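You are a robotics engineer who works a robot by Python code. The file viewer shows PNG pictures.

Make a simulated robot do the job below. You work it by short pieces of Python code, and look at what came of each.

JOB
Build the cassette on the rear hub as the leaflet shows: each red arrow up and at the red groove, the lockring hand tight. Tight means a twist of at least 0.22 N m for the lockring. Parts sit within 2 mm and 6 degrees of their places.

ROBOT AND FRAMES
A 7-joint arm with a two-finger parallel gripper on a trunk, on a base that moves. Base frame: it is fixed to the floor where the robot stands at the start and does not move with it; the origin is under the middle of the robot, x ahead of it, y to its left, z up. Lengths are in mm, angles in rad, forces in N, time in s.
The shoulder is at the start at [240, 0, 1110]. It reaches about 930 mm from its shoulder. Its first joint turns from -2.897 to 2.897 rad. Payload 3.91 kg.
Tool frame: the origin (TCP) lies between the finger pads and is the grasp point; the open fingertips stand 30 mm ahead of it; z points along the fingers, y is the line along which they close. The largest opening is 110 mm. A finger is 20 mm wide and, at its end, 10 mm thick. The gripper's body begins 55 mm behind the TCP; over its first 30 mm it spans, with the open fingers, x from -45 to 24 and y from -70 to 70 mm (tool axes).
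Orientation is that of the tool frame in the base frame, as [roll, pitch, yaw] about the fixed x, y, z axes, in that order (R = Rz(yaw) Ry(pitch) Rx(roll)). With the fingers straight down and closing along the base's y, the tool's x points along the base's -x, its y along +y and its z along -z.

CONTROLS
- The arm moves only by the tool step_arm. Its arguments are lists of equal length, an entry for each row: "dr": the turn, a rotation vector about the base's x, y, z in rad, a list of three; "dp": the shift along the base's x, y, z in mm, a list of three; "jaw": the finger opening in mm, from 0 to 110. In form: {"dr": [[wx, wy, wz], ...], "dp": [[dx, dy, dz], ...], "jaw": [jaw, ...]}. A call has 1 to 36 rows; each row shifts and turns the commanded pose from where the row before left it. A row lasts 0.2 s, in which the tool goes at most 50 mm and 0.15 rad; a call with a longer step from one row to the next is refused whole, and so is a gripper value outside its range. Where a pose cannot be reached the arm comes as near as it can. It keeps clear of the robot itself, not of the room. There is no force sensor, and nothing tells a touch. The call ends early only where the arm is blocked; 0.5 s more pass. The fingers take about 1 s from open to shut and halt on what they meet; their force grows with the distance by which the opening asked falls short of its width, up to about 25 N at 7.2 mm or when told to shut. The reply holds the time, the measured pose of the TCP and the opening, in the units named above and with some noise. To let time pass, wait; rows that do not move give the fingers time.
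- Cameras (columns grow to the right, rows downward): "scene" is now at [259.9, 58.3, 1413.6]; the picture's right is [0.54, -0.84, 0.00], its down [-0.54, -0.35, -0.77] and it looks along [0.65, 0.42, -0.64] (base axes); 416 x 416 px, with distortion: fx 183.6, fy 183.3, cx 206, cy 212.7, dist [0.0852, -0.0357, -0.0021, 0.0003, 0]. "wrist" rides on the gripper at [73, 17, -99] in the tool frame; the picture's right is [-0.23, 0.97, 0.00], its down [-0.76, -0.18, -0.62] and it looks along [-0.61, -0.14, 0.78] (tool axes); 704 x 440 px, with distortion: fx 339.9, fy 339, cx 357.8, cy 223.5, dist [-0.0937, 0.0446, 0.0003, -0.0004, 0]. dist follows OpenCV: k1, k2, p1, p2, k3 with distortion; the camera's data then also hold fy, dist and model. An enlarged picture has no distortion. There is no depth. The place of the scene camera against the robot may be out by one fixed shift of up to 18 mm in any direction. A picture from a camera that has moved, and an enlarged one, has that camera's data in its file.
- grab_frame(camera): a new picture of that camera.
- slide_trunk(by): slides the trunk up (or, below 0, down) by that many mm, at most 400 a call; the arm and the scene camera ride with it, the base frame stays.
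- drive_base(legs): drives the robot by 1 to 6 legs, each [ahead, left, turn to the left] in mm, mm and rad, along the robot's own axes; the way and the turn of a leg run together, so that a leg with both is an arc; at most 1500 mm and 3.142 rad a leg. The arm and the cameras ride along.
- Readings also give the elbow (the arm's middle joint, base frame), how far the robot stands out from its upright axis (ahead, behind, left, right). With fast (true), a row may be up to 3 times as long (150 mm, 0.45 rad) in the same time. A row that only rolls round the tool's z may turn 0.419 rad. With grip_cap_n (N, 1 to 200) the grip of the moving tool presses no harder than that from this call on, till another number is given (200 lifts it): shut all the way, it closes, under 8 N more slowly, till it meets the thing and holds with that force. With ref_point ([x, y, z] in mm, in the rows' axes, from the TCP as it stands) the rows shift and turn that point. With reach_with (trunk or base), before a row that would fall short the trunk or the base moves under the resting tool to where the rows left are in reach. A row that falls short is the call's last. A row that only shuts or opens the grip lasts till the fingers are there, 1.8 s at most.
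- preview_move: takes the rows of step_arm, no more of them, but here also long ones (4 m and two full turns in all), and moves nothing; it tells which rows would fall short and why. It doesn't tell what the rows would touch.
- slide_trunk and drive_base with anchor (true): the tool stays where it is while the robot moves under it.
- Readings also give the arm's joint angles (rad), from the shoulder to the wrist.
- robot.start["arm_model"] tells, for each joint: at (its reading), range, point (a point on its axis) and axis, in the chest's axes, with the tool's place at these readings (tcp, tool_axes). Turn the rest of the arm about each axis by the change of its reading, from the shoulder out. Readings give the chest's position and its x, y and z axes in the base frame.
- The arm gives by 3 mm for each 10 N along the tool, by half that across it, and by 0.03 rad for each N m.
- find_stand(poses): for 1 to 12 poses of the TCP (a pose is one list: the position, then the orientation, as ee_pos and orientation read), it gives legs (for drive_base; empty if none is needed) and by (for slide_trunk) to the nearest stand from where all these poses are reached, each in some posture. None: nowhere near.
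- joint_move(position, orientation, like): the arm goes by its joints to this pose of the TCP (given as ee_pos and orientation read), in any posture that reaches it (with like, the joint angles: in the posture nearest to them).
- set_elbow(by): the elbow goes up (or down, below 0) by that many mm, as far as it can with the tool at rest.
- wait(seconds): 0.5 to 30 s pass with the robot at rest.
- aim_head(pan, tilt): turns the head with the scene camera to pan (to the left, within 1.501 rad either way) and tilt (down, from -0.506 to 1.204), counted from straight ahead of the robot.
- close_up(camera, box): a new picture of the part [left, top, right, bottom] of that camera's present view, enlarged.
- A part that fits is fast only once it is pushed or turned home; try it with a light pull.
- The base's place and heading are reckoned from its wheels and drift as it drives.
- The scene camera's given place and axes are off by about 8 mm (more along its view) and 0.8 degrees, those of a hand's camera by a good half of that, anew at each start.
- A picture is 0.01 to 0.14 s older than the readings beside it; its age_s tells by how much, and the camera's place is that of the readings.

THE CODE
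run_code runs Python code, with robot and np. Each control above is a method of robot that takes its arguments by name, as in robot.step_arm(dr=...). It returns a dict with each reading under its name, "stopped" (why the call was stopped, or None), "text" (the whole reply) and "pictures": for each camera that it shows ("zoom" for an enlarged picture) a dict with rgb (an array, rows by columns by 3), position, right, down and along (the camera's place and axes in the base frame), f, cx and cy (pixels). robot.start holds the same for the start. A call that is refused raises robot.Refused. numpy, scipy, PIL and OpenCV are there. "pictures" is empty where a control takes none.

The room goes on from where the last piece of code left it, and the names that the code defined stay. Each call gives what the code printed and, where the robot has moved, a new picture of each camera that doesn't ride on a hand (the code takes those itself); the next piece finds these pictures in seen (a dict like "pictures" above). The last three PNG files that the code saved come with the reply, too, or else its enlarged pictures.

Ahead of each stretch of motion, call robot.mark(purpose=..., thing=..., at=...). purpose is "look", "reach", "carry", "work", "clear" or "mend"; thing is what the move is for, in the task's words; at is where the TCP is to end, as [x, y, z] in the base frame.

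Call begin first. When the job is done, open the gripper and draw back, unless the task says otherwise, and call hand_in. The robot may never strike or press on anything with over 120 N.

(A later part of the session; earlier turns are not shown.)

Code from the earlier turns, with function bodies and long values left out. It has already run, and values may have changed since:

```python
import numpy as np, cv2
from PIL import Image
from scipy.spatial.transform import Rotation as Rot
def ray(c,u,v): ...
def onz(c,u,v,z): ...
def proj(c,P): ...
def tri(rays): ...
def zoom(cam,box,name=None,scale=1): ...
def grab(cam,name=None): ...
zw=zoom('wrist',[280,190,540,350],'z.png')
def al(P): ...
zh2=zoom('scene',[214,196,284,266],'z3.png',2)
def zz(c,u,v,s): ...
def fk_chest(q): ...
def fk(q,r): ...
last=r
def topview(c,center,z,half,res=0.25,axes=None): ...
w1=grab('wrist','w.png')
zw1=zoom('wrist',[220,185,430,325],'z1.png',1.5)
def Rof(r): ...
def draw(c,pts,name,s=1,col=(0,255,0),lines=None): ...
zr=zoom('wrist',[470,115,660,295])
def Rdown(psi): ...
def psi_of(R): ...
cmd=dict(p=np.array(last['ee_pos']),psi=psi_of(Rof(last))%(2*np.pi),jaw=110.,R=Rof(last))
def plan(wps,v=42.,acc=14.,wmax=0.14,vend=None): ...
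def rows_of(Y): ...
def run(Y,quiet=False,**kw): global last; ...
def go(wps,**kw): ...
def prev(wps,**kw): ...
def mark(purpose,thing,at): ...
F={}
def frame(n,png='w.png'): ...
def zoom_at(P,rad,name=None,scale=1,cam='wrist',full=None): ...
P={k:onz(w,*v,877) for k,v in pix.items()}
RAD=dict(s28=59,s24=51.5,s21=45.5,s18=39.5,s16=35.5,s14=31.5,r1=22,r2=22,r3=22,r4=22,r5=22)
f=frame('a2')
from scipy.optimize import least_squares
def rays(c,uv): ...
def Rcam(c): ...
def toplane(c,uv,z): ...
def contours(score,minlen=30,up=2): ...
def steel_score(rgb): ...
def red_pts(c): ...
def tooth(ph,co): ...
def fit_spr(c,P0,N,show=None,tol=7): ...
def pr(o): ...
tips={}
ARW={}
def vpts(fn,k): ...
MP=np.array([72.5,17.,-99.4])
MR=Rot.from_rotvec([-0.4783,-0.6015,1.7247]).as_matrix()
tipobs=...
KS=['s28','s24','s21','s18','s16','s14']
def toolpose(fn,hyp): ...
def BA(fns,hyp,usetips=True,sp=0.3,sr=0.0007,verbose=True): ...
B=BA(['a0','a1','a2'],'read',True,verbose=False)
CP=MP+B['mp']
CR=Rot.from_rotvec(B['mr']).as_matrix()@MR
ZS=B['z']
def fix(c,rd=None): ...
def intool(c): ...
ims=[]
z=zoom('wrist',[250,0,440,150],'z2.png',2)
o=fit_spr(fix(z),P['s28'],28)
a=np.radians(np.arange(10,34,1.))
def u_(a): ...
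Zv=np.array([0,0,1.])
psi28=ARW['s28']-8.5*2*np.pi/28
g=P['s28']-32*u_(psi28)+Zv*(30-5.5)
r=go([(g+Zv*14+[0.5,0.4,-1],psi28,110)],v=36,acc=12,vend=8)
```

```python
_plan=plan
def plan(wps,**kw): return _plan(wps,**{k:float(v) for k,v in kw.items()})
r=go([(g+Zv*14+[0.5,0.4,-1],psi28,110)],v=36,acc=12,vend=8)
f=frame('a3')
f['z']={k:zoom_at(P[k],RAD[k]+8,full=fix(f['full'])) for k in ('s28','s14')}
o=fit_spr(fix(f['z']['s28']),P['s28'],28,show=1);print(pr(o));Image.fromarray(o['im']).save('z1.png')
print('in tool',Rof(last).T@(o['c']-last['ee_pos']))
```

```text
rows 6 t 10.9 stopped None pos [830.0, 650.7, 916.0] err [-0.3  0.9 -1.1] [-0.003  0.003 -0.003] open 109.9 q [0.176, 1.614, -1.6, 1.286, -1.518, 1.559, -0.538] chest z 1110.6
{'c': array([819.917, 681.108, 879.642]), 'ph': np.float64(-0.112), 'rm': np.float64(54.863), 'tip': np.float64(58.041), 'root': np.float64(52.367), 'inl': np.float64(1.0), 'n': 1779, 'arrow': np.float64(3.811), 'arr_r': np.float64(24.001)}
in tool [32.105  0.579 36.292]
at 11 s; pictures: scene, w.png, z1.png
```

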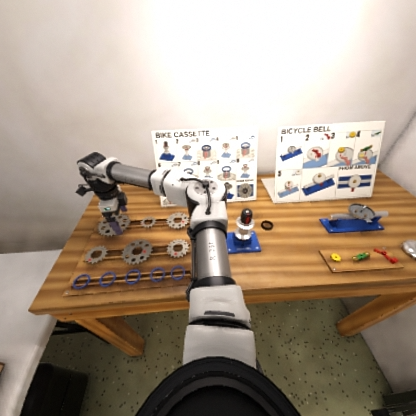

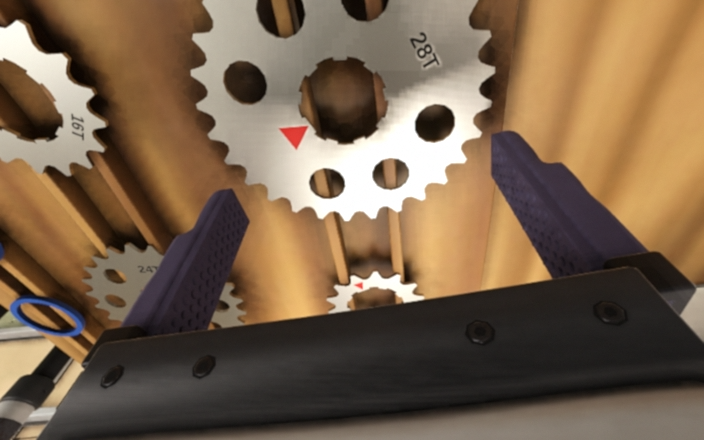

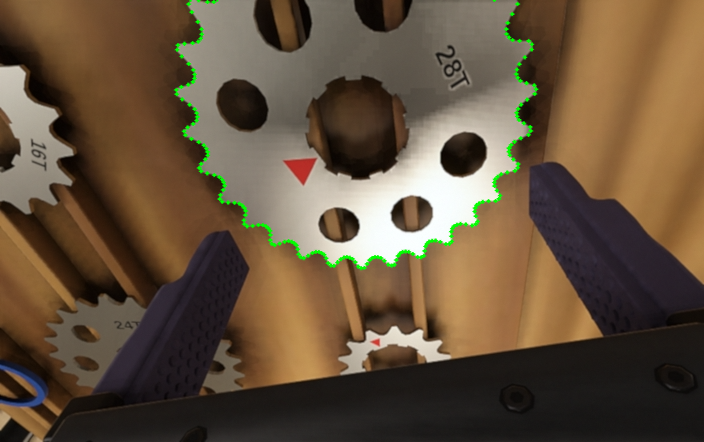

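```python
F['a3']['fit']={'s28':fit_spr(F['a3']['z']['s28'],P['s28']+[3,1,3],28)}
_tp=toolpose
def toolpose(fn,hyp):
    if hyp=='cmd' and fn!='a0': return F[fn]['cmd']['p'].copy(),Rof(F[fn]['read'])
    if hyp=='fk' and fn!='a0': return fk(F[fn]['read']['joint angles'],F[fn]['read'])[0],Rof(F[fn]['read'])
    return _tp(fn,'read' if hyp in('cmd','fk') else hyp)
for h in('read','cam','cmd','fk'): BA(['a0','a1','a2','a3'],h,True,sp=0.5)
for fn in('a1','a2','a3'): print(fn,[toolpose(fn,h)[0]-F[fn]['cmd']['p'] for h in('read','cam','fk')])
```

```text
read cost 21.3 mp [ 1.625 -0.636  4.465] [0.475 0.156 0.86 ] mr [ 0.802  1.107 -1.002] [0.594 0.587 1.09 ] z 878.95 0.81 sc 1.0019 off -1.23 fg [-0.396  0.333 -0.027]
[819.611 680.052   3.816] [[-0.26, -0.12, -0.06], [0.07, 0.35, -0.28], [0.43, 0.33, -0.49], [-0.24, -0.56, 0.82]] [[0.01, 0.22, 0.15], [0.09, -0.25, -0.0], [0.19, 0.14, -0.47], [-0.31, 0.08, 0.39]]
cam cost 20.2 mp [ 1.365 -0.618  4.835] [0.475 0.156 0.859] mr [0.762 1.262 0.013] [0.594 0.587 1.089] z 877.88 0.81 sc 1.0034 off -1.25 fg [-0.426  0.168 -0.031]
[821.149 680.853   3.815] [[0.13, 0.01, -0.1], [-0.17, -0.41, 0.17], [-0.66, 0.63, 0.01], [0.7, -0.23, -0.08]] [[0.09, 0.11, -0.22], [0.19, 0.13, 0.04], [-0.17, 0.14, -0.38], [-0.14, -0.1, 0.37]]
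cmd cost 19.8 mp [ 1.435 -0.598  4.852] [0.475 0.156 0.859] mr [ 0.945  0.795 -0.086] [0.594 0.587 1.09 ] z 878.76 0.81 sc 1.0011 off -1.24 fg [-0.422  0.177 -0.033]
[819.981 679.953   3.815] [[0.16, 0.17, -0.25], [-0.25, -0.67, 0.3], [0.29, 0.12, 0.21], [-0.21, 0.38, -0.25]] [[0.27, 0.36, 0.29], [-0.26, -0.23, -0.3], [0.22, 0.14, -0.5], [-0.23, 0.05, 0.36]]
fk cost 18.4 mp [ 1.534 -0.597  4.637] [0.475 0.156 0.86 ] mr [ 0.874  0.986 -0.337] [0.594 0.587 1.09 ] z 878.19 0.81 sc 1.0019 off -1.23 fg [-0.408  0.264 -0.031]
[820.046 679.946   3.815] [[-0.06, 0.03, -0.43], [-0.09, -0.27, 0.3], [0.09, 0.02, 0.02], [0.06, 0.22, 0.11]] [[0.18, 0.51, 0.25], [-0.19, -0.32, -0.19], [0.13, 0.18, -0.5], [-0.26, 0.04, 0.35]]
a1 [array([-0.8, -1.5,  0.9]), array([ 0.313,  0.64 , -0.315]), array([-0.285, -0.628, -0.397])]
a2 [array([-0.477, -0.296,  0.8  ]), array([ 2.179,  0.428, -0.114]), array([ 0.29 ,  0.018, -0.34 ])]
a3 [array([-0.284,  0.868, -1.142]), array([ 0.298,  1.669, -0.743]), array([-0.179,  0.068, -1.016])]
at 11 s; pictures: none, as the robot has not moved
```

```python
B=BA(['a0','a1','a2','a3'],'fk',True,sp=0.5,verbose=False)
CP=MP+B['mp'];CR=Rot.from_rotvec(B['mr']).as_matrix()@MR;ZS=B['z']
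for j,k in enumerate(KS): P[k]=np.array([*B['S'][j,:2],ZS]);ARW[k]=B['S'][j,2]
def hand(rd=None):
    rd=rd or last
    if 'joint angles' in rd: return fk(rd['joint angles'],rd)[0],Rof(rd)
    return np.array(rd['ee_pos']),Rof(rd)
def fix(c,rd=None):
    p,R=hand(rd);c=dict(c);Rc=R@CR
    c.update(position=p+R@CP,right=Rc[:,0],down=Rc[:,1],along=Rc[:,2]);return c
def RM(N): return 6.35/np.sin(np.pi/N)-1.18
def pose_spr(c,P0,N,tilt=True,show=None):
    o=fit_spr(c,P0,N);uv=o['uv'];d=rays(c,uv)@Rcam(c).T;O=np.array(c['position'],float)
    c0=O+(o['c']-O)*RM(N)/o['rm']
    def frame_(x): return Rot.from_rotvec([x[4],x[5],0]).as_matrix()
    def res(x):
        R=frame_(x);n=R[:,2];X=O+d*(((x[:3]-O)@n)/(d@n))[:,None];Y=(X-x[:3])@R
        e=np.hypot(Y[:,0],Y[:,1])-tooth(N*(np.arctan2(Y[:,1],Y[:,0])-x[3]),np.r_[RM(N),x[6:]])
        return np.r_[e,x[4:6]*(0 if tilt else 300)]
    s=least_squares(res,np.r_[c0,o['ph'],0,0,o['co'][1:]],loss='soft_l1',f_scale=0.15,x_scale='jac');x=s.x
    out=dict(c=x[:3],ph=x[3],n=frame_(x)[:,2],rms=np.sqrt(np.mean(res(x)**2)),npts=len(uv),inl=o['inl'])
    if 'arrow' in o:
        st=2*np.pi/N;out['arrow']=(x[3]+(np.round((o['arrow']-x[3])/st-.5)+.5)*st)%(2*np.pi);out['arr_raw']=o['arrow']
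    if show:
        a=np.linspace(0,2*np.pi,N*10);r=tooth(N*(a-x[3]),np.r_[RM(N),x[6:]])
        draw(c,x[:3]+np.c_[r*np.cos(a),r*np.sin(a),0*a]@frame_(x).T,show,1)
    return out
print(B['sc']*6.35/np.sin(np.pi/28)+B['off'],RM(28))
for t in(True,False):
    o=pose_spr(intool(F['a3']['z']['s28']),np.array([32,0,-37.]),28,t);print(o)
print(hand(),P['s28'])
```

```text
55.58971149128393 55.53441711691622
{'c': array([ 31.614,  -0.381, -37.881]), 'ph': np.float64(0.002322794268725368), 'n': array([-0.001,  0.004,  1.   ]), 'rms': np.float64(0.07489070082326096), 'npts': 1779, 'inl': 1.0, 'arrow': np.float64(1.9097183339482426), 'arr_raw': np.float64(1.9042054336192382)}
{'c': array([ 31.613,  -0.384, -37.884]), 'ph': np.float64(0.002275405956816508), 'n': array([-0.001,  0.004,  1.   ]), 'rms': np.float64(0.07992118124486497), 'npts': 1779, 'inl': 1.0, 'arrow': np.float64(1.9096709456363337), 'arr_raw': np.float64(1.9042054336192382)}
(array([830.105, 649.9  , 916.126]), array([[-0.328,  0.945, -0.003],
       [ 0.945,  0.328, -0.003],
       [-0.002, -0.004, -1.   ]])) [820.046 679.946 878.194]
at 11 s; pictures: none, as the robot has not moved
```

```python
def h2w(v,psi=None):
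    psi=cmd['psi'] if psi is None else psi
    return v[0]*u_(psi)+v[1]*u_(psi+np.pi/2)+v[2]*Zv
r=go([(cmd['p']+h2w([-0.3,-0.38,-13.4]),cmd['psi'],110)],v=6,acc=5)
def look_held(N,guess,rad=None,png='z1.png',tilt=True):
    full=intool(grab('wrist'))
    z=zoom_at(guess,rad or RM(N)+9,full=full)
    o=pose_spr(intool(z),np.array(guess,float),N,tilt,show=png)
    print({k:np.round(v,4) for k,v in o.items()});return o
o=look_held(28,[32,0,-24.5])
```

```text
rows 3 t 11.9 stopped None pos [829.7, 650.3, 903.7] err [-1.   0.6 -0. ] [-0.003  0.003 -0.003] open 109.9 q [0.175, 1.597, -1.614, 1.286, -1.532, 1.539, -0.536] chest z 1110.5
{'c': array([ 31.553,  -0.114, -24.208]), 'ph': np.float64(0.0026), 'n': array([-0.001,  0.004,  1.   ]), 'rms': np.float64(0.0728), 'npts': np.int64(1935), 'inl': np.float64(0.9964), 'arrow': np.float64(1.91), 'arr_raw': np.float64(1.9023)}
at 12 s; pictures: scene, z1.png
```

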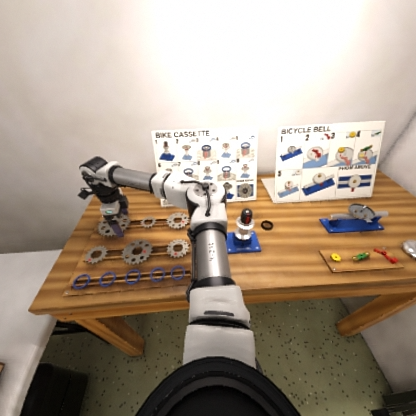

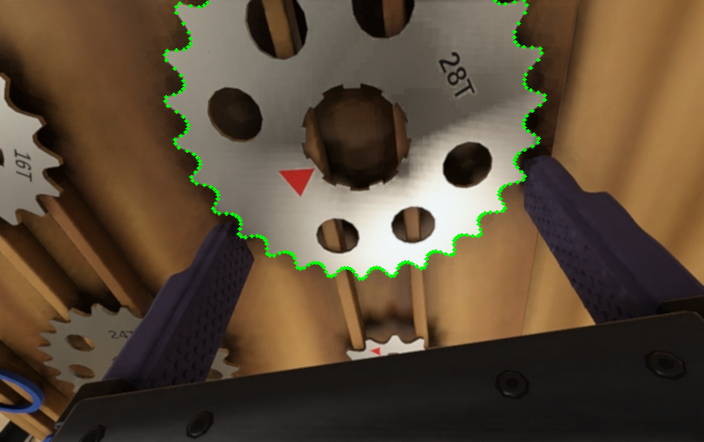

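```python
def grip(j,n=1,**kw):
    return run(np.array([list(cmd['p'])+[cmd['psi'],j]]*n),**kw)
r=grip(92)
o=look_held(28,[32,0,-24.5])
```

```text
rows 1 t 12.8 stopped None pos [829.6, 650.4, 903.6] err [-1.1  0.7 -0.1] [-0.002  0.001 -0.003] open 92.0 q [0.175, 1.597, -1.614, 1.286, -1.532, 1.539, -0.536] chest z 1110.5
{'c': array([ 44.742,   0.317, -24.21 ]), 'ph': np.float64(-0.0939), 'n': array([-0.001,  0.003,  1.   ]), 'rms': np.float64(0.0639), 'npts': np.int64(1659), 'inl': np.float64(0.9667), 'arrow': np.float64(1.8135), 'arr_raw': np.float64(1.8083)}
at 13 s; pictures: scene, z1.png
```

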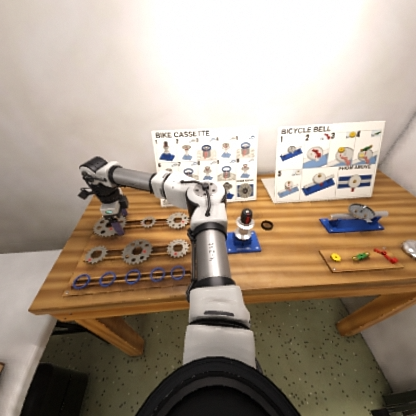

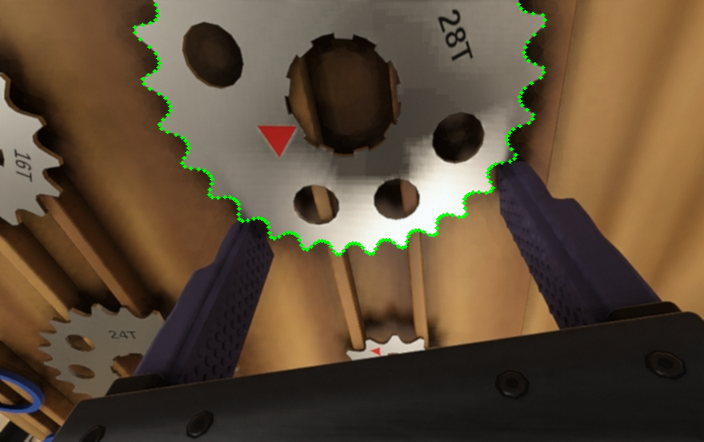

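```python
p,R=hand()
z=zoom('wrist',[190,0,520,206]);c=fix(z)
o=pose_spr(c,p+h2w([44.7,0.3,-24.2]),28);print(o)
P['s28']=o['c'].copy();ARW['s28']=o['arrow']
t=topview(c,o['c'],o['c'][2]-2,65,0.125)
for k in range(-60,61,10):
    cv2.line(t,(0,520+k*8),(25,520+k*8),(0,255,0),1)
cv2.line(t,(0,520),(1040,520),(0,255,0),1)
Image.fromarray(t).save('z1.png')
# scene camera pose from the known sprockets
zs2=zoom('scene',[70,200,200,300],'z2.png',2)
```

```text
{'c': array([815.402, 692.521, 878.036]), 'ph': np.float64(0.01626953991347721), 'n': array([-0.002,  0.   ,  1.   ]), 'rms': np.float64(0.05534964712216092), 'npts': 2054, 'inl': 0.9557109557109557, 'arrow': np.float64(3.718860881644305), 'arr_raw': np.float64(3.71336511282783)}
at 13 s; pictures: z1.png, z2.png
```

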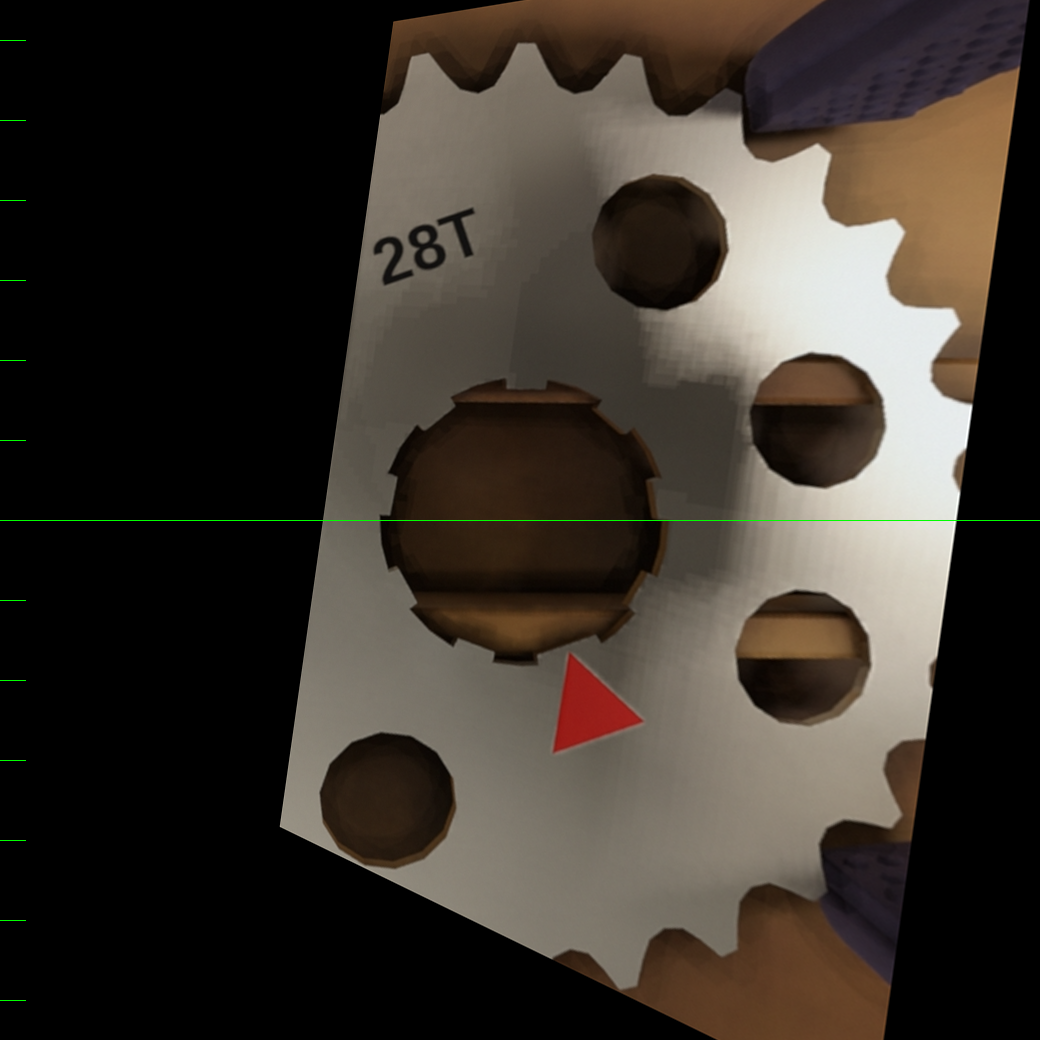

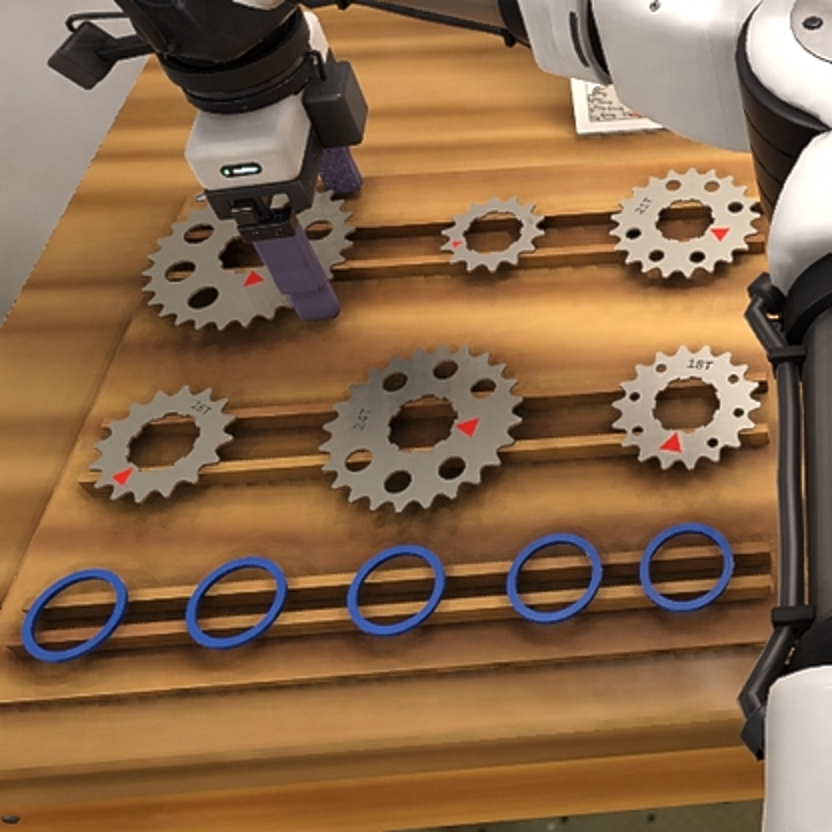

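```python
obs=[]
for k in ['s16','s24','s18','s14','s21']:
    zq=zoom_at(P[k]+[0,0,-25]*np.array([1,1,0]),70,cam='scene')
    guess=dict(s16=(163,443),s24=(421,425),s18=(685,407),s14=(492,234),s21=(685,221))[k]
    g0=onz(zs2,guess[0]/2,guess[1]/2,860);N=int(k[1:])
    o=fit_spr(zq,g0,N);st=2*np.pi/N
    a=o['ph']+(np.round((ARW[k]-o['ph'])/st-.5)+.5)*st+np.arange(4)*np.pi/2
    X=o['c']+o['rm']*np.c_[np.cos(a),np.sin(a),0*a];d=(X-zq['position'])@Rcam(zq)
    a=ARW[k]+np.arange(4)*np.pi/2
    obs.append((d/d[:,2:],P[k]+RM(N)*np.c_[np.cos(a),np.sin(a),0*a]));print(k,o['c'],o['rm']/RM(N),o['inl'])
Rs=Rcam(zq);ps=np.array(zq['position'])
def res(x):
    R=Rot.from_rotvec(x[3:]).as_matrix()@Rs;out=[]
    for v,X in obs:
        d=(X-ps-x[:3])@R;out.append(((d/d[:,2:]-v)[:,:2]/0.0005).ravel())
    return np.r_[np.concatenate(out),x[:3]/14,x[3:]/0.014]
s=least_squares(res,np.zeros(6),x_scale='jac');SX=s.x;print(SX,s.cost,np.sqrt(np.diag(np.linalg.inv(s.jac.T@s.jac))))
def fixs(c):
    c=dict(c);R=Rot.from_rotvec(SX[3:]).as_matrix()@Rcam(c);c.update(position=np.array(c['position'])+SX[:3],right=R[:,0],down=R[:,1],along=R[:,2]);return c
c=fixs(zh2)
for zp in(866,870):
    sc=np.array([onz(c,u/2-.25,v/2-.25,zp) for u,v in [(156,456),(192,635),(517,610),(461,435)]]);c0=sc.mean(0)
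    o_,d=zz(c,402,180,2); t=(c0-o_)[:2]@d[:2]/(d[:2]@d[:2]);top=o_+t*d; print(c0,np.linalg.norm(sc[1]-sc[2]),np.linalg.norm(sc[0]-sc[1]),'top',top)
    q=onz(c,412/2-.25,212/2-.25,top[2])-top;print(np.arctan2(q[1],q[0])%(2*np.pi),np.linalg.norm(onz(c,334/2,195/2,top[2]-3)-onz(c,464/2,190/2,top[2]-3)))
HUB=top.copy()
```

```text
s16 [674.6   651.665 860.   ] 0.9954475989947692 0.7007616974972797
s24 [706.44  524.914 860.   ] 1.006485804980805 0.5312747426761678
s18 [739.55  392.783 860.   ] 1.0054487032123303 0.759698275862069
s14 [838.02  538.139 860.   ] 0.9917392843188824 0.6804635761589404
s21 [865.753 427.754 860.   ] 0.9953173210497671 0.5811111111111111
[ 5.357 12.892  2.526  0.014 -0.018 -0.001] 17.14822957798084 [0.997 1.2   1.108 0.002 0.002 0.001]
[821.614 195.634 866.   ] 96.41780097079783 66.65997210491516 top [ 821.642  195.839 1014.104]
3.358692438209364 33.523917369584424
[818.524 196.049 870.   ] 95.70257010048246 66.16548592722027 top [ 818.551  196.253 1017.005]
3.3586924382093617 33.2771286170373
at 13 s; pictures: 089_zoom.png, 091_zoom.png, 093_zoom.png
```

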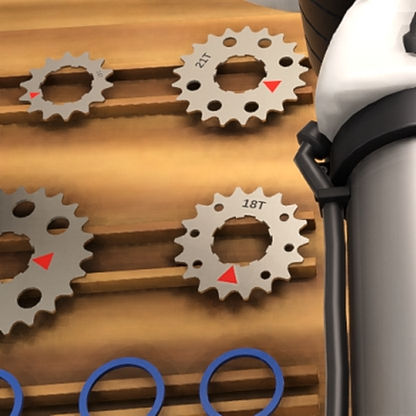

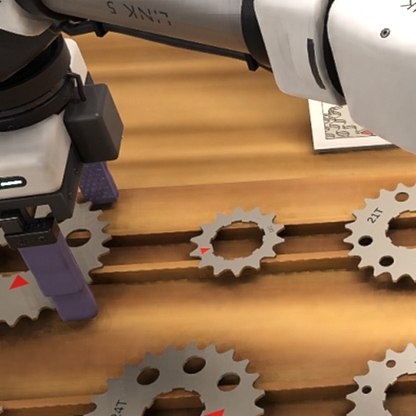

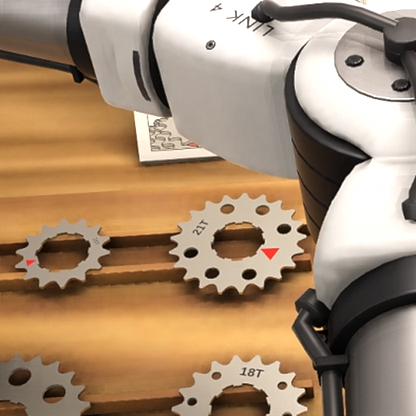

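```python
HUB=np.array([820,196,1016.]);GRV=3.385
psi=ARW['s28']-5*2*np.pi/9+np.pi/2;print(psi)
bias=cmd['p']-hand()[0];print(bias)
g=P['s28']+33.6*u_(psi-np.pi/2)+Zv*(30-5.0)+bias
mark('mend','28T sprocket',g)
p0=cmd['p'].copy()
r=go([(p0+h2w([-1,0,12]),cmd['psi'],96),(0.5*(p0+g)+Zv*19,(psi+cmd['psi'])/2,76),(g+Zv*13,psi,55),],v=14,acc=7)
o=look_held(28,[0,33.6,-38])
```

```text
1.7989987044505424
[ 0.387 -0.81   1.321]
rows 6 t 14.4 stopped None pos [847.3, 699.1, 916.4] err [-1.2 -0.2 -1. ] [-0.004  0.004  0.005] open 55.0 q [-0.003, 1.609, -1.607, 1.005, -1.517, 1.564, -0.539] chest z 1110.5
{'c': array([  0.778,  33.54 , -38.552]), 'ph': np.float64(0.0068), 'n': array([-0.002,  0.003,  1.   ]), 'rms': np.float64(0.0616), 'npts': np.int64(2762), 'inl': np.float64(0.9642), 'arrow': np.float64(1.9142), 'arr_raw': np.float64(1.9116)}
at 14 s; pictures: scene, z1.png
```

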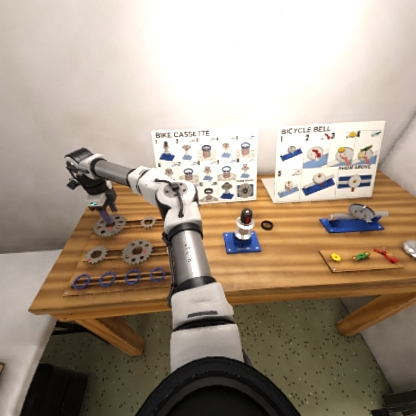

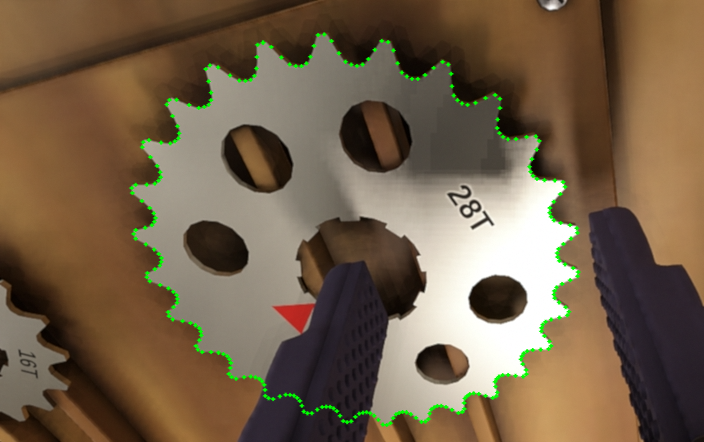

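```python
def tipzoom(op):
    full=intool(grab('wrist'));out={}
    for n,s in(('L',1),('R',-1)):
        u,v=proj(full,[0,s*op/2,-30])[0];out[n]=zoom('wrist',[u-59,v-37,u+59,v+37])
    return out
tips55=tipzoom(55.0)
Image.fromarray(np.hstack([draw(intool(dict(tips55[n],rgb=(255*(tips55[n]['rgb']/255.)**0.55).astype(np.uint8))),np.array([[x,s*27.75,-30] for x in(-9.6,9.6)]),None,1) for n,s in(('L',1),('R',-1))])).save('z2.png')
mark('reach','28T sprocket',g)
r=go([(cmd['p']+h2w([0.75,0,-13.5]),cmd['psi'],55)],v=6,acc=5)
r=grip(25,grip_cap_n=14)
o=look_held(28,[0,35.5,-25])
```

```text
rows 3 t 15.3 stopped None pos [847.5, 700.8, 903.8] err [-0.8  0.8 -0.1] [-0.002  0.002  0.005] open 55.0 q [-0.003, 1.592, -1.618, 1.004, -1.527, 1.545, -0.539] chest z 1110.5
rows 1 t 16.3 stopped None pos [847.5, 700.7, 903.9] err [-0.8  0.7  0. ] [-0.001  0.003  0.002] open 43.3 q [-0.003, 1.592, -1.618, 1.004, -1.527, 1.545, -0.536] chest z 1110.6
{'c': array([ -2.388,  36.525, -24.731]), 'ph': np.float64(0.0609), 'n': array([-0.002,  0.002,  1.   ]), 'rms': np.float64(0.0695), 'npts': np.int64(2702), 'inl': np.float64(0.9357), 'arrow': np.float64(1.9683), 'arr_raw': np.float64(1.9666)}
at 16 s; pictures: scene, z2.png, z1.png
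```

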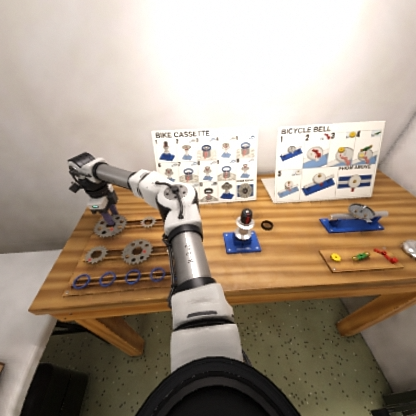

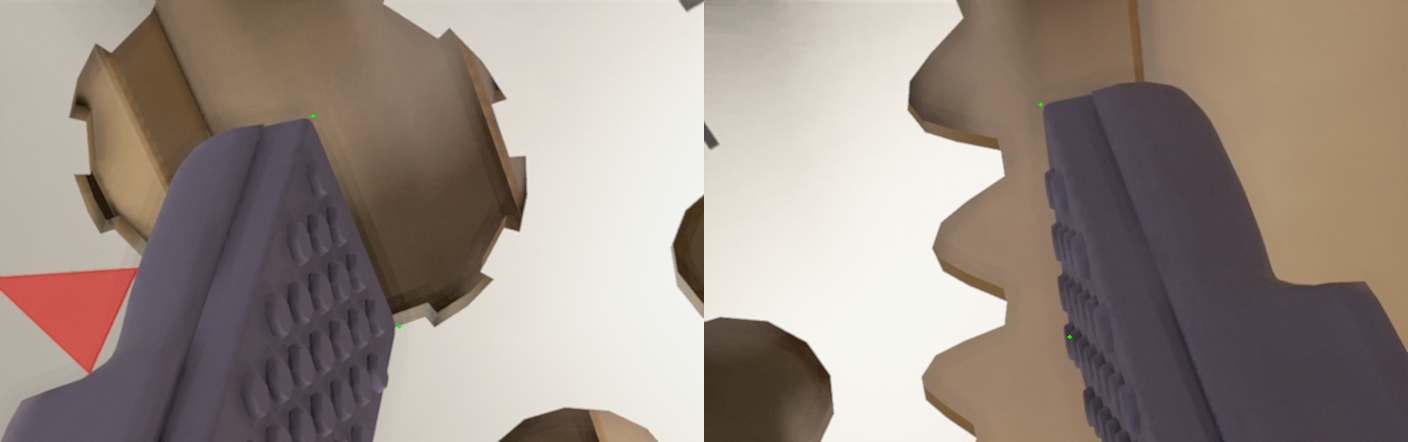

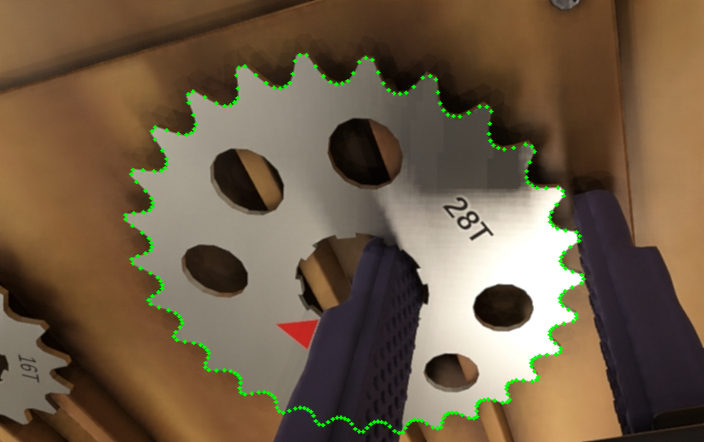

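```python
mark('carry','28T sprocket',HUB+Zv*32)
r=go([(cmd['p']+Zv*25,cmd['psi'],25)],v=12,acc=6)
o=look_held(28,[-2.4,36.5,-25])
z=zoom_at([-2.4,36.5,-25],24,'z2.png',1.5,full=intool(grab('wrist')))
```

```text
rows 4 t 17.5 stopped None pos [848.8, 701.0, 929.1] err [0.5 1.  0.2] [-0.     0.001  0.004] open 43.3 q [-0.003, 1.627, -1.6, 1.005, -1.508, 1.578, -0.536] chest z 1110.5
{'c': array([ -2.454,  36.554, -24.805]), 'ph': np.float64(0.061), 'n': array([-0.002,  0.002,  1.   ]), 'rms': np.float64(0.0689), 'npts': np.int64(2749), 'inl': np.float64(0.9353), 'arrow': np.float64(1.9684), 'arr_raw': np.float64(1.965)}
at 18 s; pictures: scene, z1.png, z2.png
```

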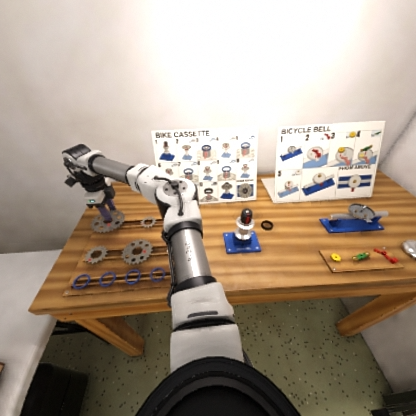

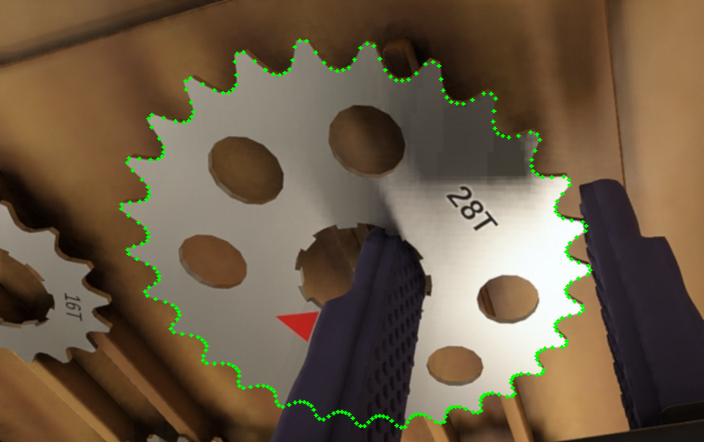

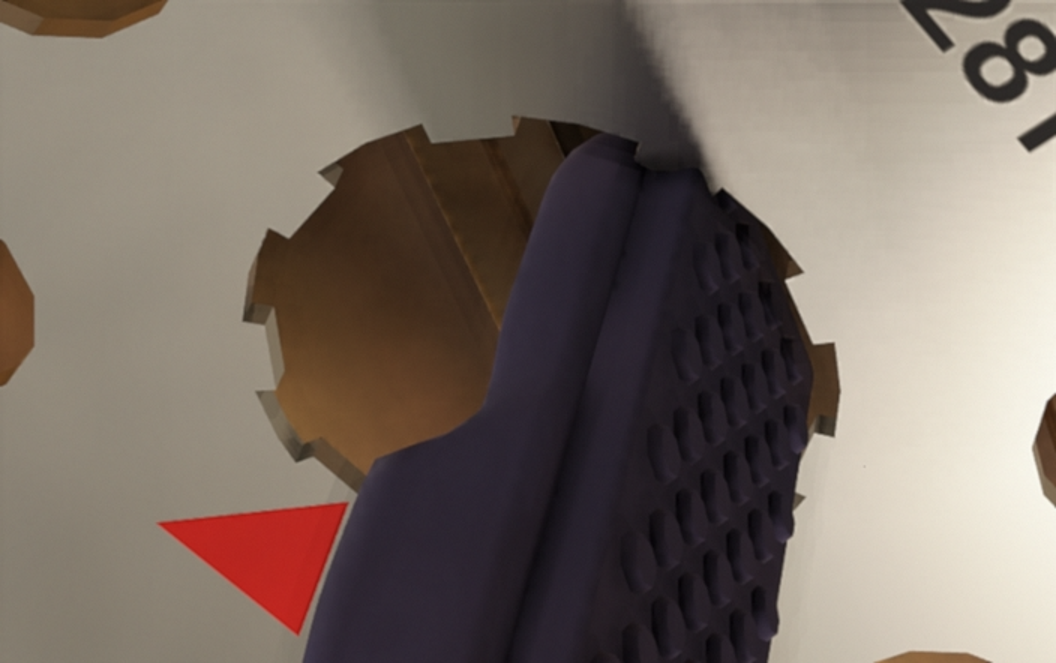

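```python
held=o
full=intool(grab('wrist'))
a=np.linspace(0,2*np.pi,30)
cands=[(-120,20,-75),(-100,-70,-80),(-40,-75,-75),(-150,30,-110),(-100,110,-70)]
pts=np.vstack([np.array(c)+np.c_[17*np.cos(a),17*np.sin(a),0*a+dz] for c in cands for dz in(0,-40)])
draw(full,pts,'z1.png',2)
psiH=GRV-held['arrow'];print(psiH)
T=HUB-h2w([-2.45,36.55,0],psiH)+Zv*50
print(T,cmd['p'])
for c in cands: print(c,HUB-h2w(c,psiH))
prev([(cmd['p']+[-20,-60,100],cmd['psi']-0.05,25),(HUB-h2w(cands[0],psiH),psiH,25),(T,psiH,25)])
```

```text
1.41662824114574
[ 856.493  192.808 1066.   ] [848.349 700.043 928.857]
(-120, 20, -75) [ 858.19   311.506 1091.   ]
(-100, -70, -80) [ 766.186  305.563 1096.   ]
(-40, -75, -75) [ 752.032  247.042 1091.   ]
(-150, 30, -110) [ 872.678  339.614 1126.   ]
(-100, 110, -70) [ 944.051  277.923 1086.   ]
16 every row is in reach
at 18 s; pictures: scene, z1.png
```

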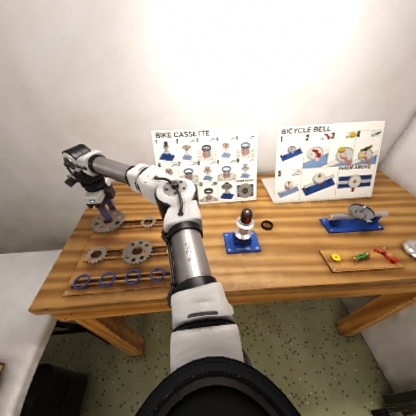

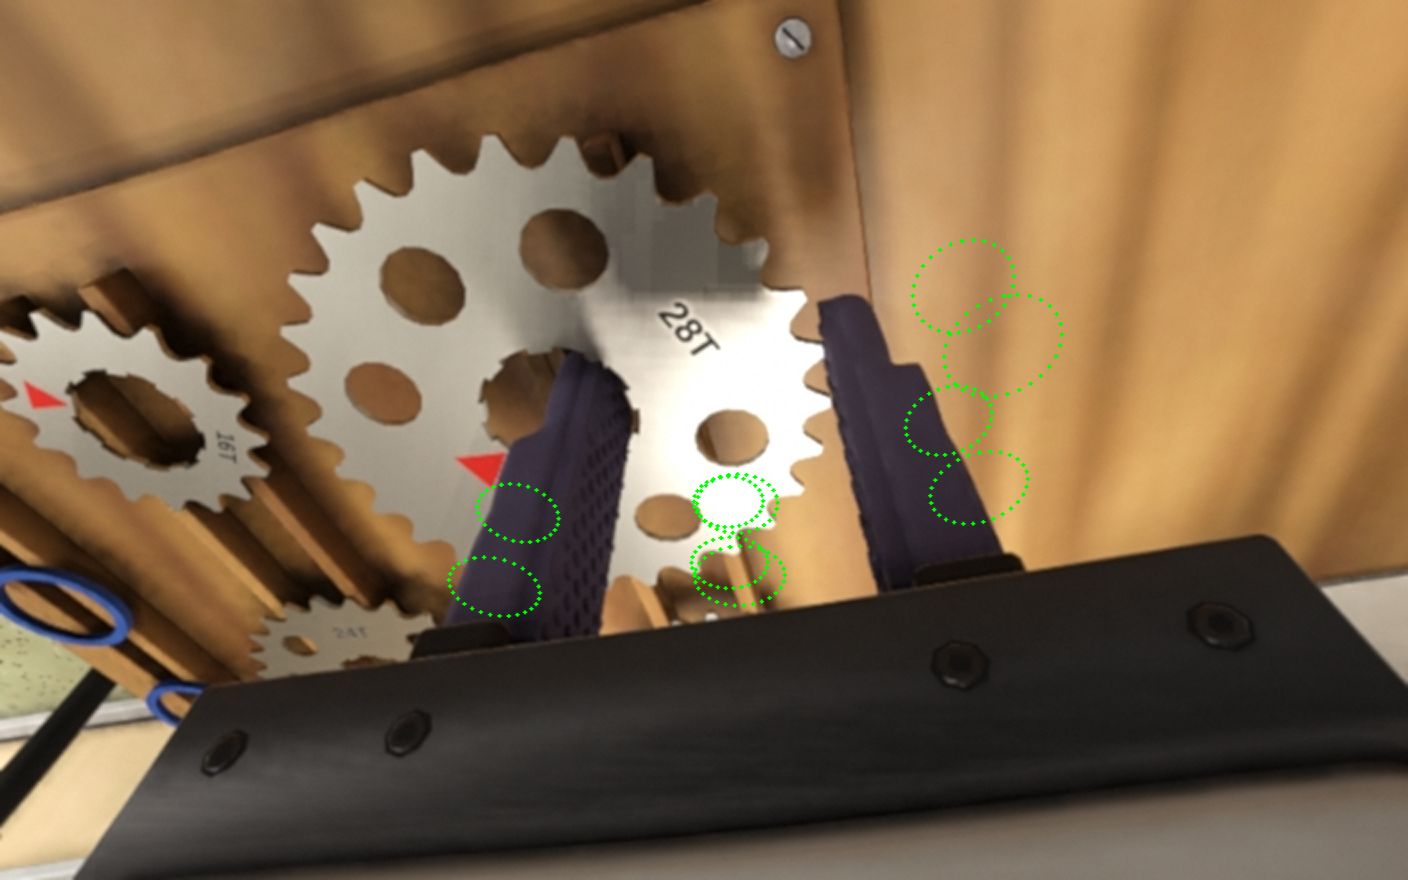

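```python
mark('carry','28T sprocket',HUB-h2w([-2.45,36.55,0],psiH)+Zv*32)
V1=HUB-h2w([-55,-82,-68],psiH)
r=go([(cmd['p']+[-25,-70,85],cmd['psi']-0.06,25),(V1,psiH,25)],acc=10)
f=frame('h1')
f['z']={'top':zoom_at(HUB-Zv*15,36,'z1.png',2,full=fix(f['full']))}
```

```text
rows 16 t 21.6 stopped None pos [746.5, 263.5, 1082.5] err [-0.9  0.6 -1.5] [-0.001 -0.004  0.   ] open 25.7 q [1.316, 1.845, -1.215, 2.101, -1.155, 1.723, -0.291] chest z 1110.3
at 22 s; pictures: scene, w.png, z1.png
```

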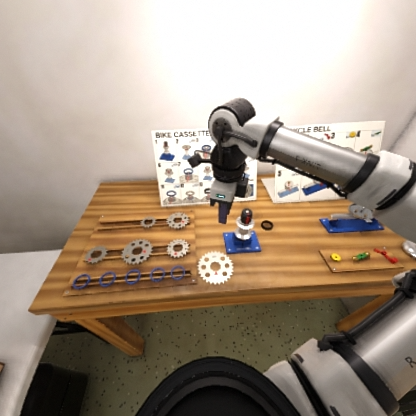

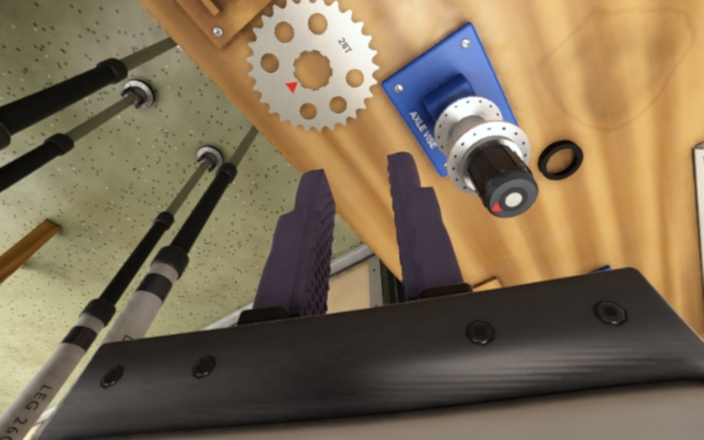

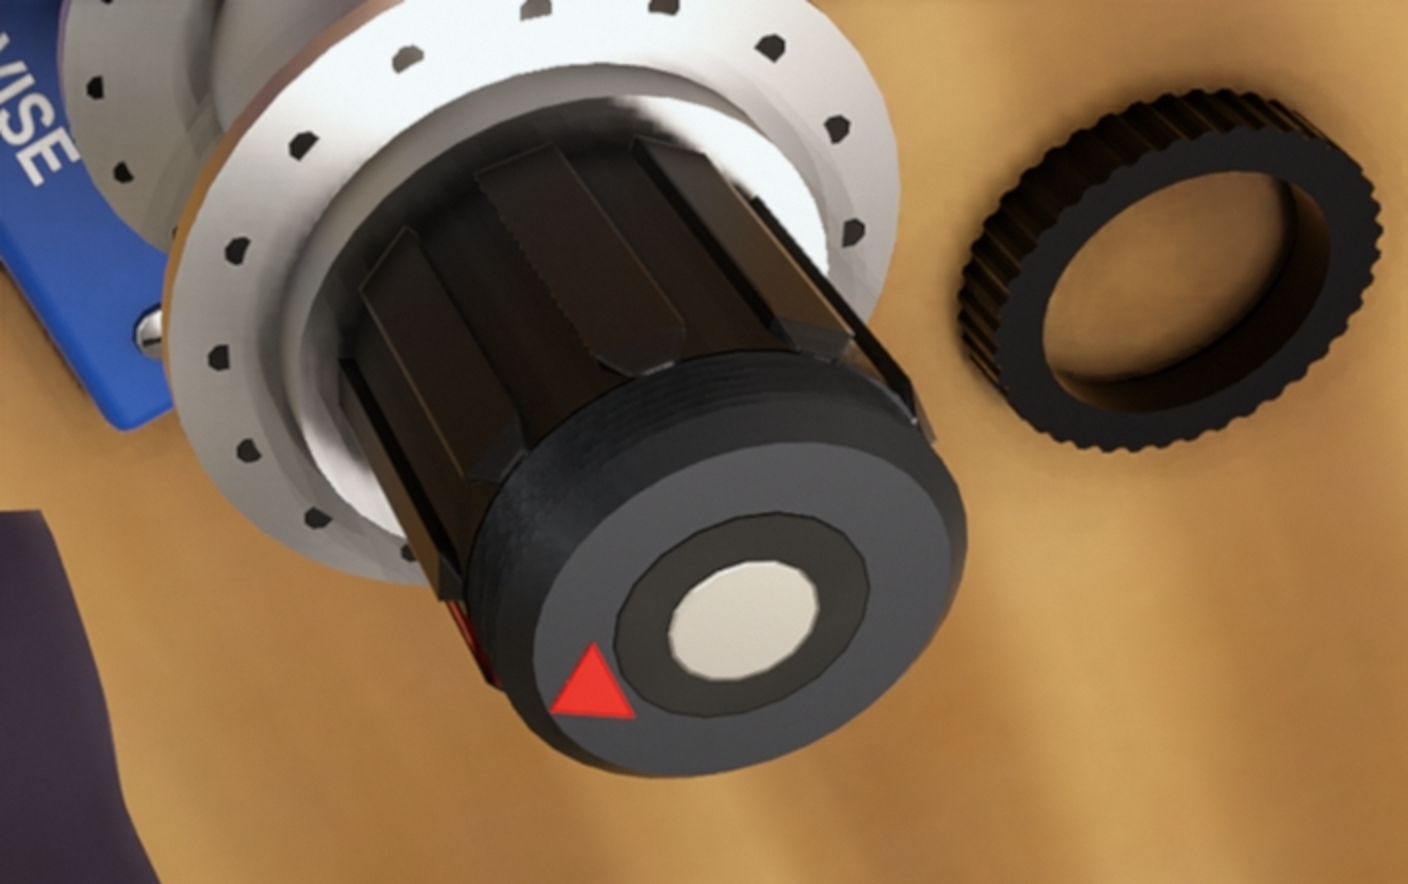

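```python
full=fix(f['full'])
g0=onz(full,312,66,864)
zq=zoom_at(g0,68,full=full);f['z']['s28']=zq
o=pose_spr(fix(zq),g0,28,show='z1.png');print(o)
p,R=hand();print(p,'held centre would be',p+h2w(held['c']))
lie=o
zs3=zoom('scene',[180,190,290,300],'z2.png',2)
print(last['text'])
```

```text
{'c': array([709.409, 276.252, 860.203]), 'ph': np.float64(0.10737411364618801), 'n': array([-0.001, -0.   ,  1.   ]), 'rms': np.float64(0.048279596776369636), 'npts': 2791, 'inl': 1.0, 'arrow': np.float64(3.361166504864188), 'arr_raw': np.float64(3.3607161219207247)}
[ 747.575  262.661 1083.659] held centre would be [ 711.077  265.849 1058.854]
t: 21.6
ee_pos: [746.5, 263.5, 1082.5]
orientation: [3.138, 0.0, 1.417]
opening: 25.7
joint angles: [1.316, 1.845, -1.215, 2.101, -1.155, 1.723, -0.291]
elbow: [568.8, -39.3, 1217.5]
joints allow a turn about the tool's z of: [0.873, -2.793]
trunk travel left (down, up): [-625.0, 57.0]
robot x, y, heading: [135.9, 179.4, 0.256]
stands out: [682.0, 340.0, 340.0, 396.0]
chest position: [271.4, 214.8, 1110.3]
chest axes: [[0.9668, 0.2555, 0.0], [-0.2555, 0.9668, 0.0], [0.0, 0.0, 1.0]]
head pan, tilt: [-0.098, 0.798]
at 22 s; pictures: z1.png, z2.png
```

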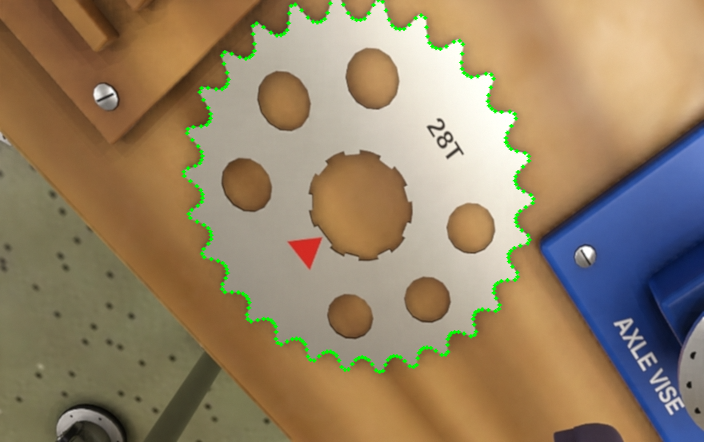

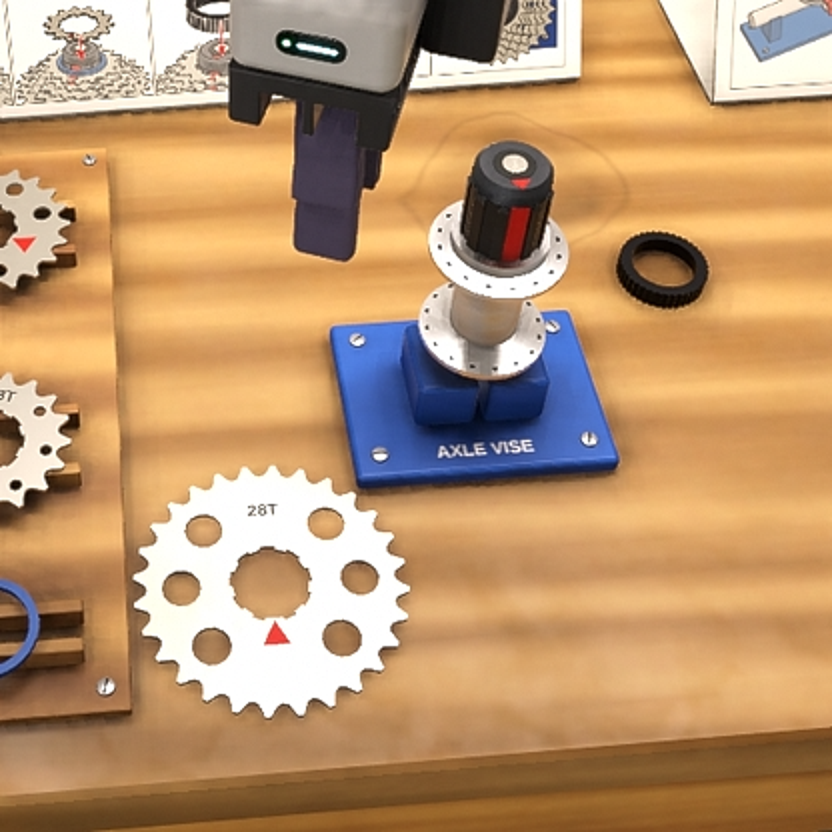

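```python
zt=f['z']['top']
def circ_fit(c,uv,z):
    X=toplane(c,uv,z)[:,:2]
    s=least_squares(lambda x:np.linalg.norm(X-x[:2],axis=1)-x[2],[*X.mean(0),5],loss='soft_l1',f_scale=0.2)
    return np.r_[s.x[:2],z],s.x[2]
def axle(c,P0,rad=8):
    g=cv2.GaussianBlur(c['rgb'].astype(np.float32).mean(2),(0,0),0.7)
    u,v=proj(c,P0)[0];rp=np.linalg.norm(proj(c,P0+rad*np.array(c['right']))[0]-[u,v])
    Y,X=np.mgrid[:g.shape[0],:g.shape[1]];m=np.hypot(X-u,Y-v)<rp
    thr=(np.percentile(g[m],95)+np.percentile(g[m],15))/2
    uv=contours(np.where(m,g-thr,-50),10);return uv
cw=fix(zt);
uvw=axle(cw,onz(cw,371,309,1016),7.5)
zs4=zoom('scene',[212,182,282,252]);cs=fixs(zs4)
u,v=proj(cs,HUB)[0];uvs=axle(cs,HUB,7.5)
a,ra=circ_fit(cw,uvw,1016);b,rb=circ_fit(cs,uvs,1016);print(a,ra,b,rb)
def rr(c,X): d=X-c['position'];return np.array(c['position']),d/np.linalg.norm(d)
H,e=tri([rr(cw,a),rr(cs,b)]);print(H,e,circ_fit(cw,uvw,H[2]),circ_fit(cs,uvs,H[2]))
# check of the head camera on the lying sprocket
zq=zoom_at(lie['c'],66,cam='scene',full=fixs(grab('scene')));o=fit_spr(fixs(zq),lie['c'],28);print('28T by head cam',o['c'],o['rm'],lie['c'])
Image.fromarray(np.hstack([topview(cw,H,H[2],22,0.07),topview(cs,H,H[2],22,0.07)])).save('z1.png')
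fw=fix(f['full'])
print([al(onz(fw,*p,858)) for p in[(140,0),(255,124),(296,170),(370,250)]])
print([al(onz(fixs(zs3),u/2,v/2,858)) for u,v in[(0,797),(400,765),(830,728)]])
print(al(lie['c']),al(H))
Image.fromarray(topview(fw,lie['c'],858.2,100,0.25)).save('z2.png')
```

```text
[ 818.839  195.764 1016.   ] 4.875768091385103 [ 819.082  195.931 1016.   ] 5.016601741951759
[ 818.775  195.98  1016.273] [0.0, 0.0] (array([ 818.765,  195.996, 1016.273]), np.float64(4.867569259947607)) (array([ 818.792,  195.97 , 1016.273]), np.float64(5.013089418860146))
28T by head cam [709.688 276.309 860.203] 55.490550394845044 [709.409 276.252 860.203]
[array([677.86 , 222.438, 858.   ]), array([676.008,  90.914, 858.   ]), array([673.68 ,  27.918, 858.   ]), array([ 671.103, -115.145,  858.   ])]
[array([676.047, 209.739, 858.   ]), array([674.385,  54.811, 858.   ]), array([ 673.559, -116.696,  858.   ])]
[755.231  95.931 860.203] [ 841.86    -8.472 1016.273]
at 22 s; pictures: z1.png, z2.png
```

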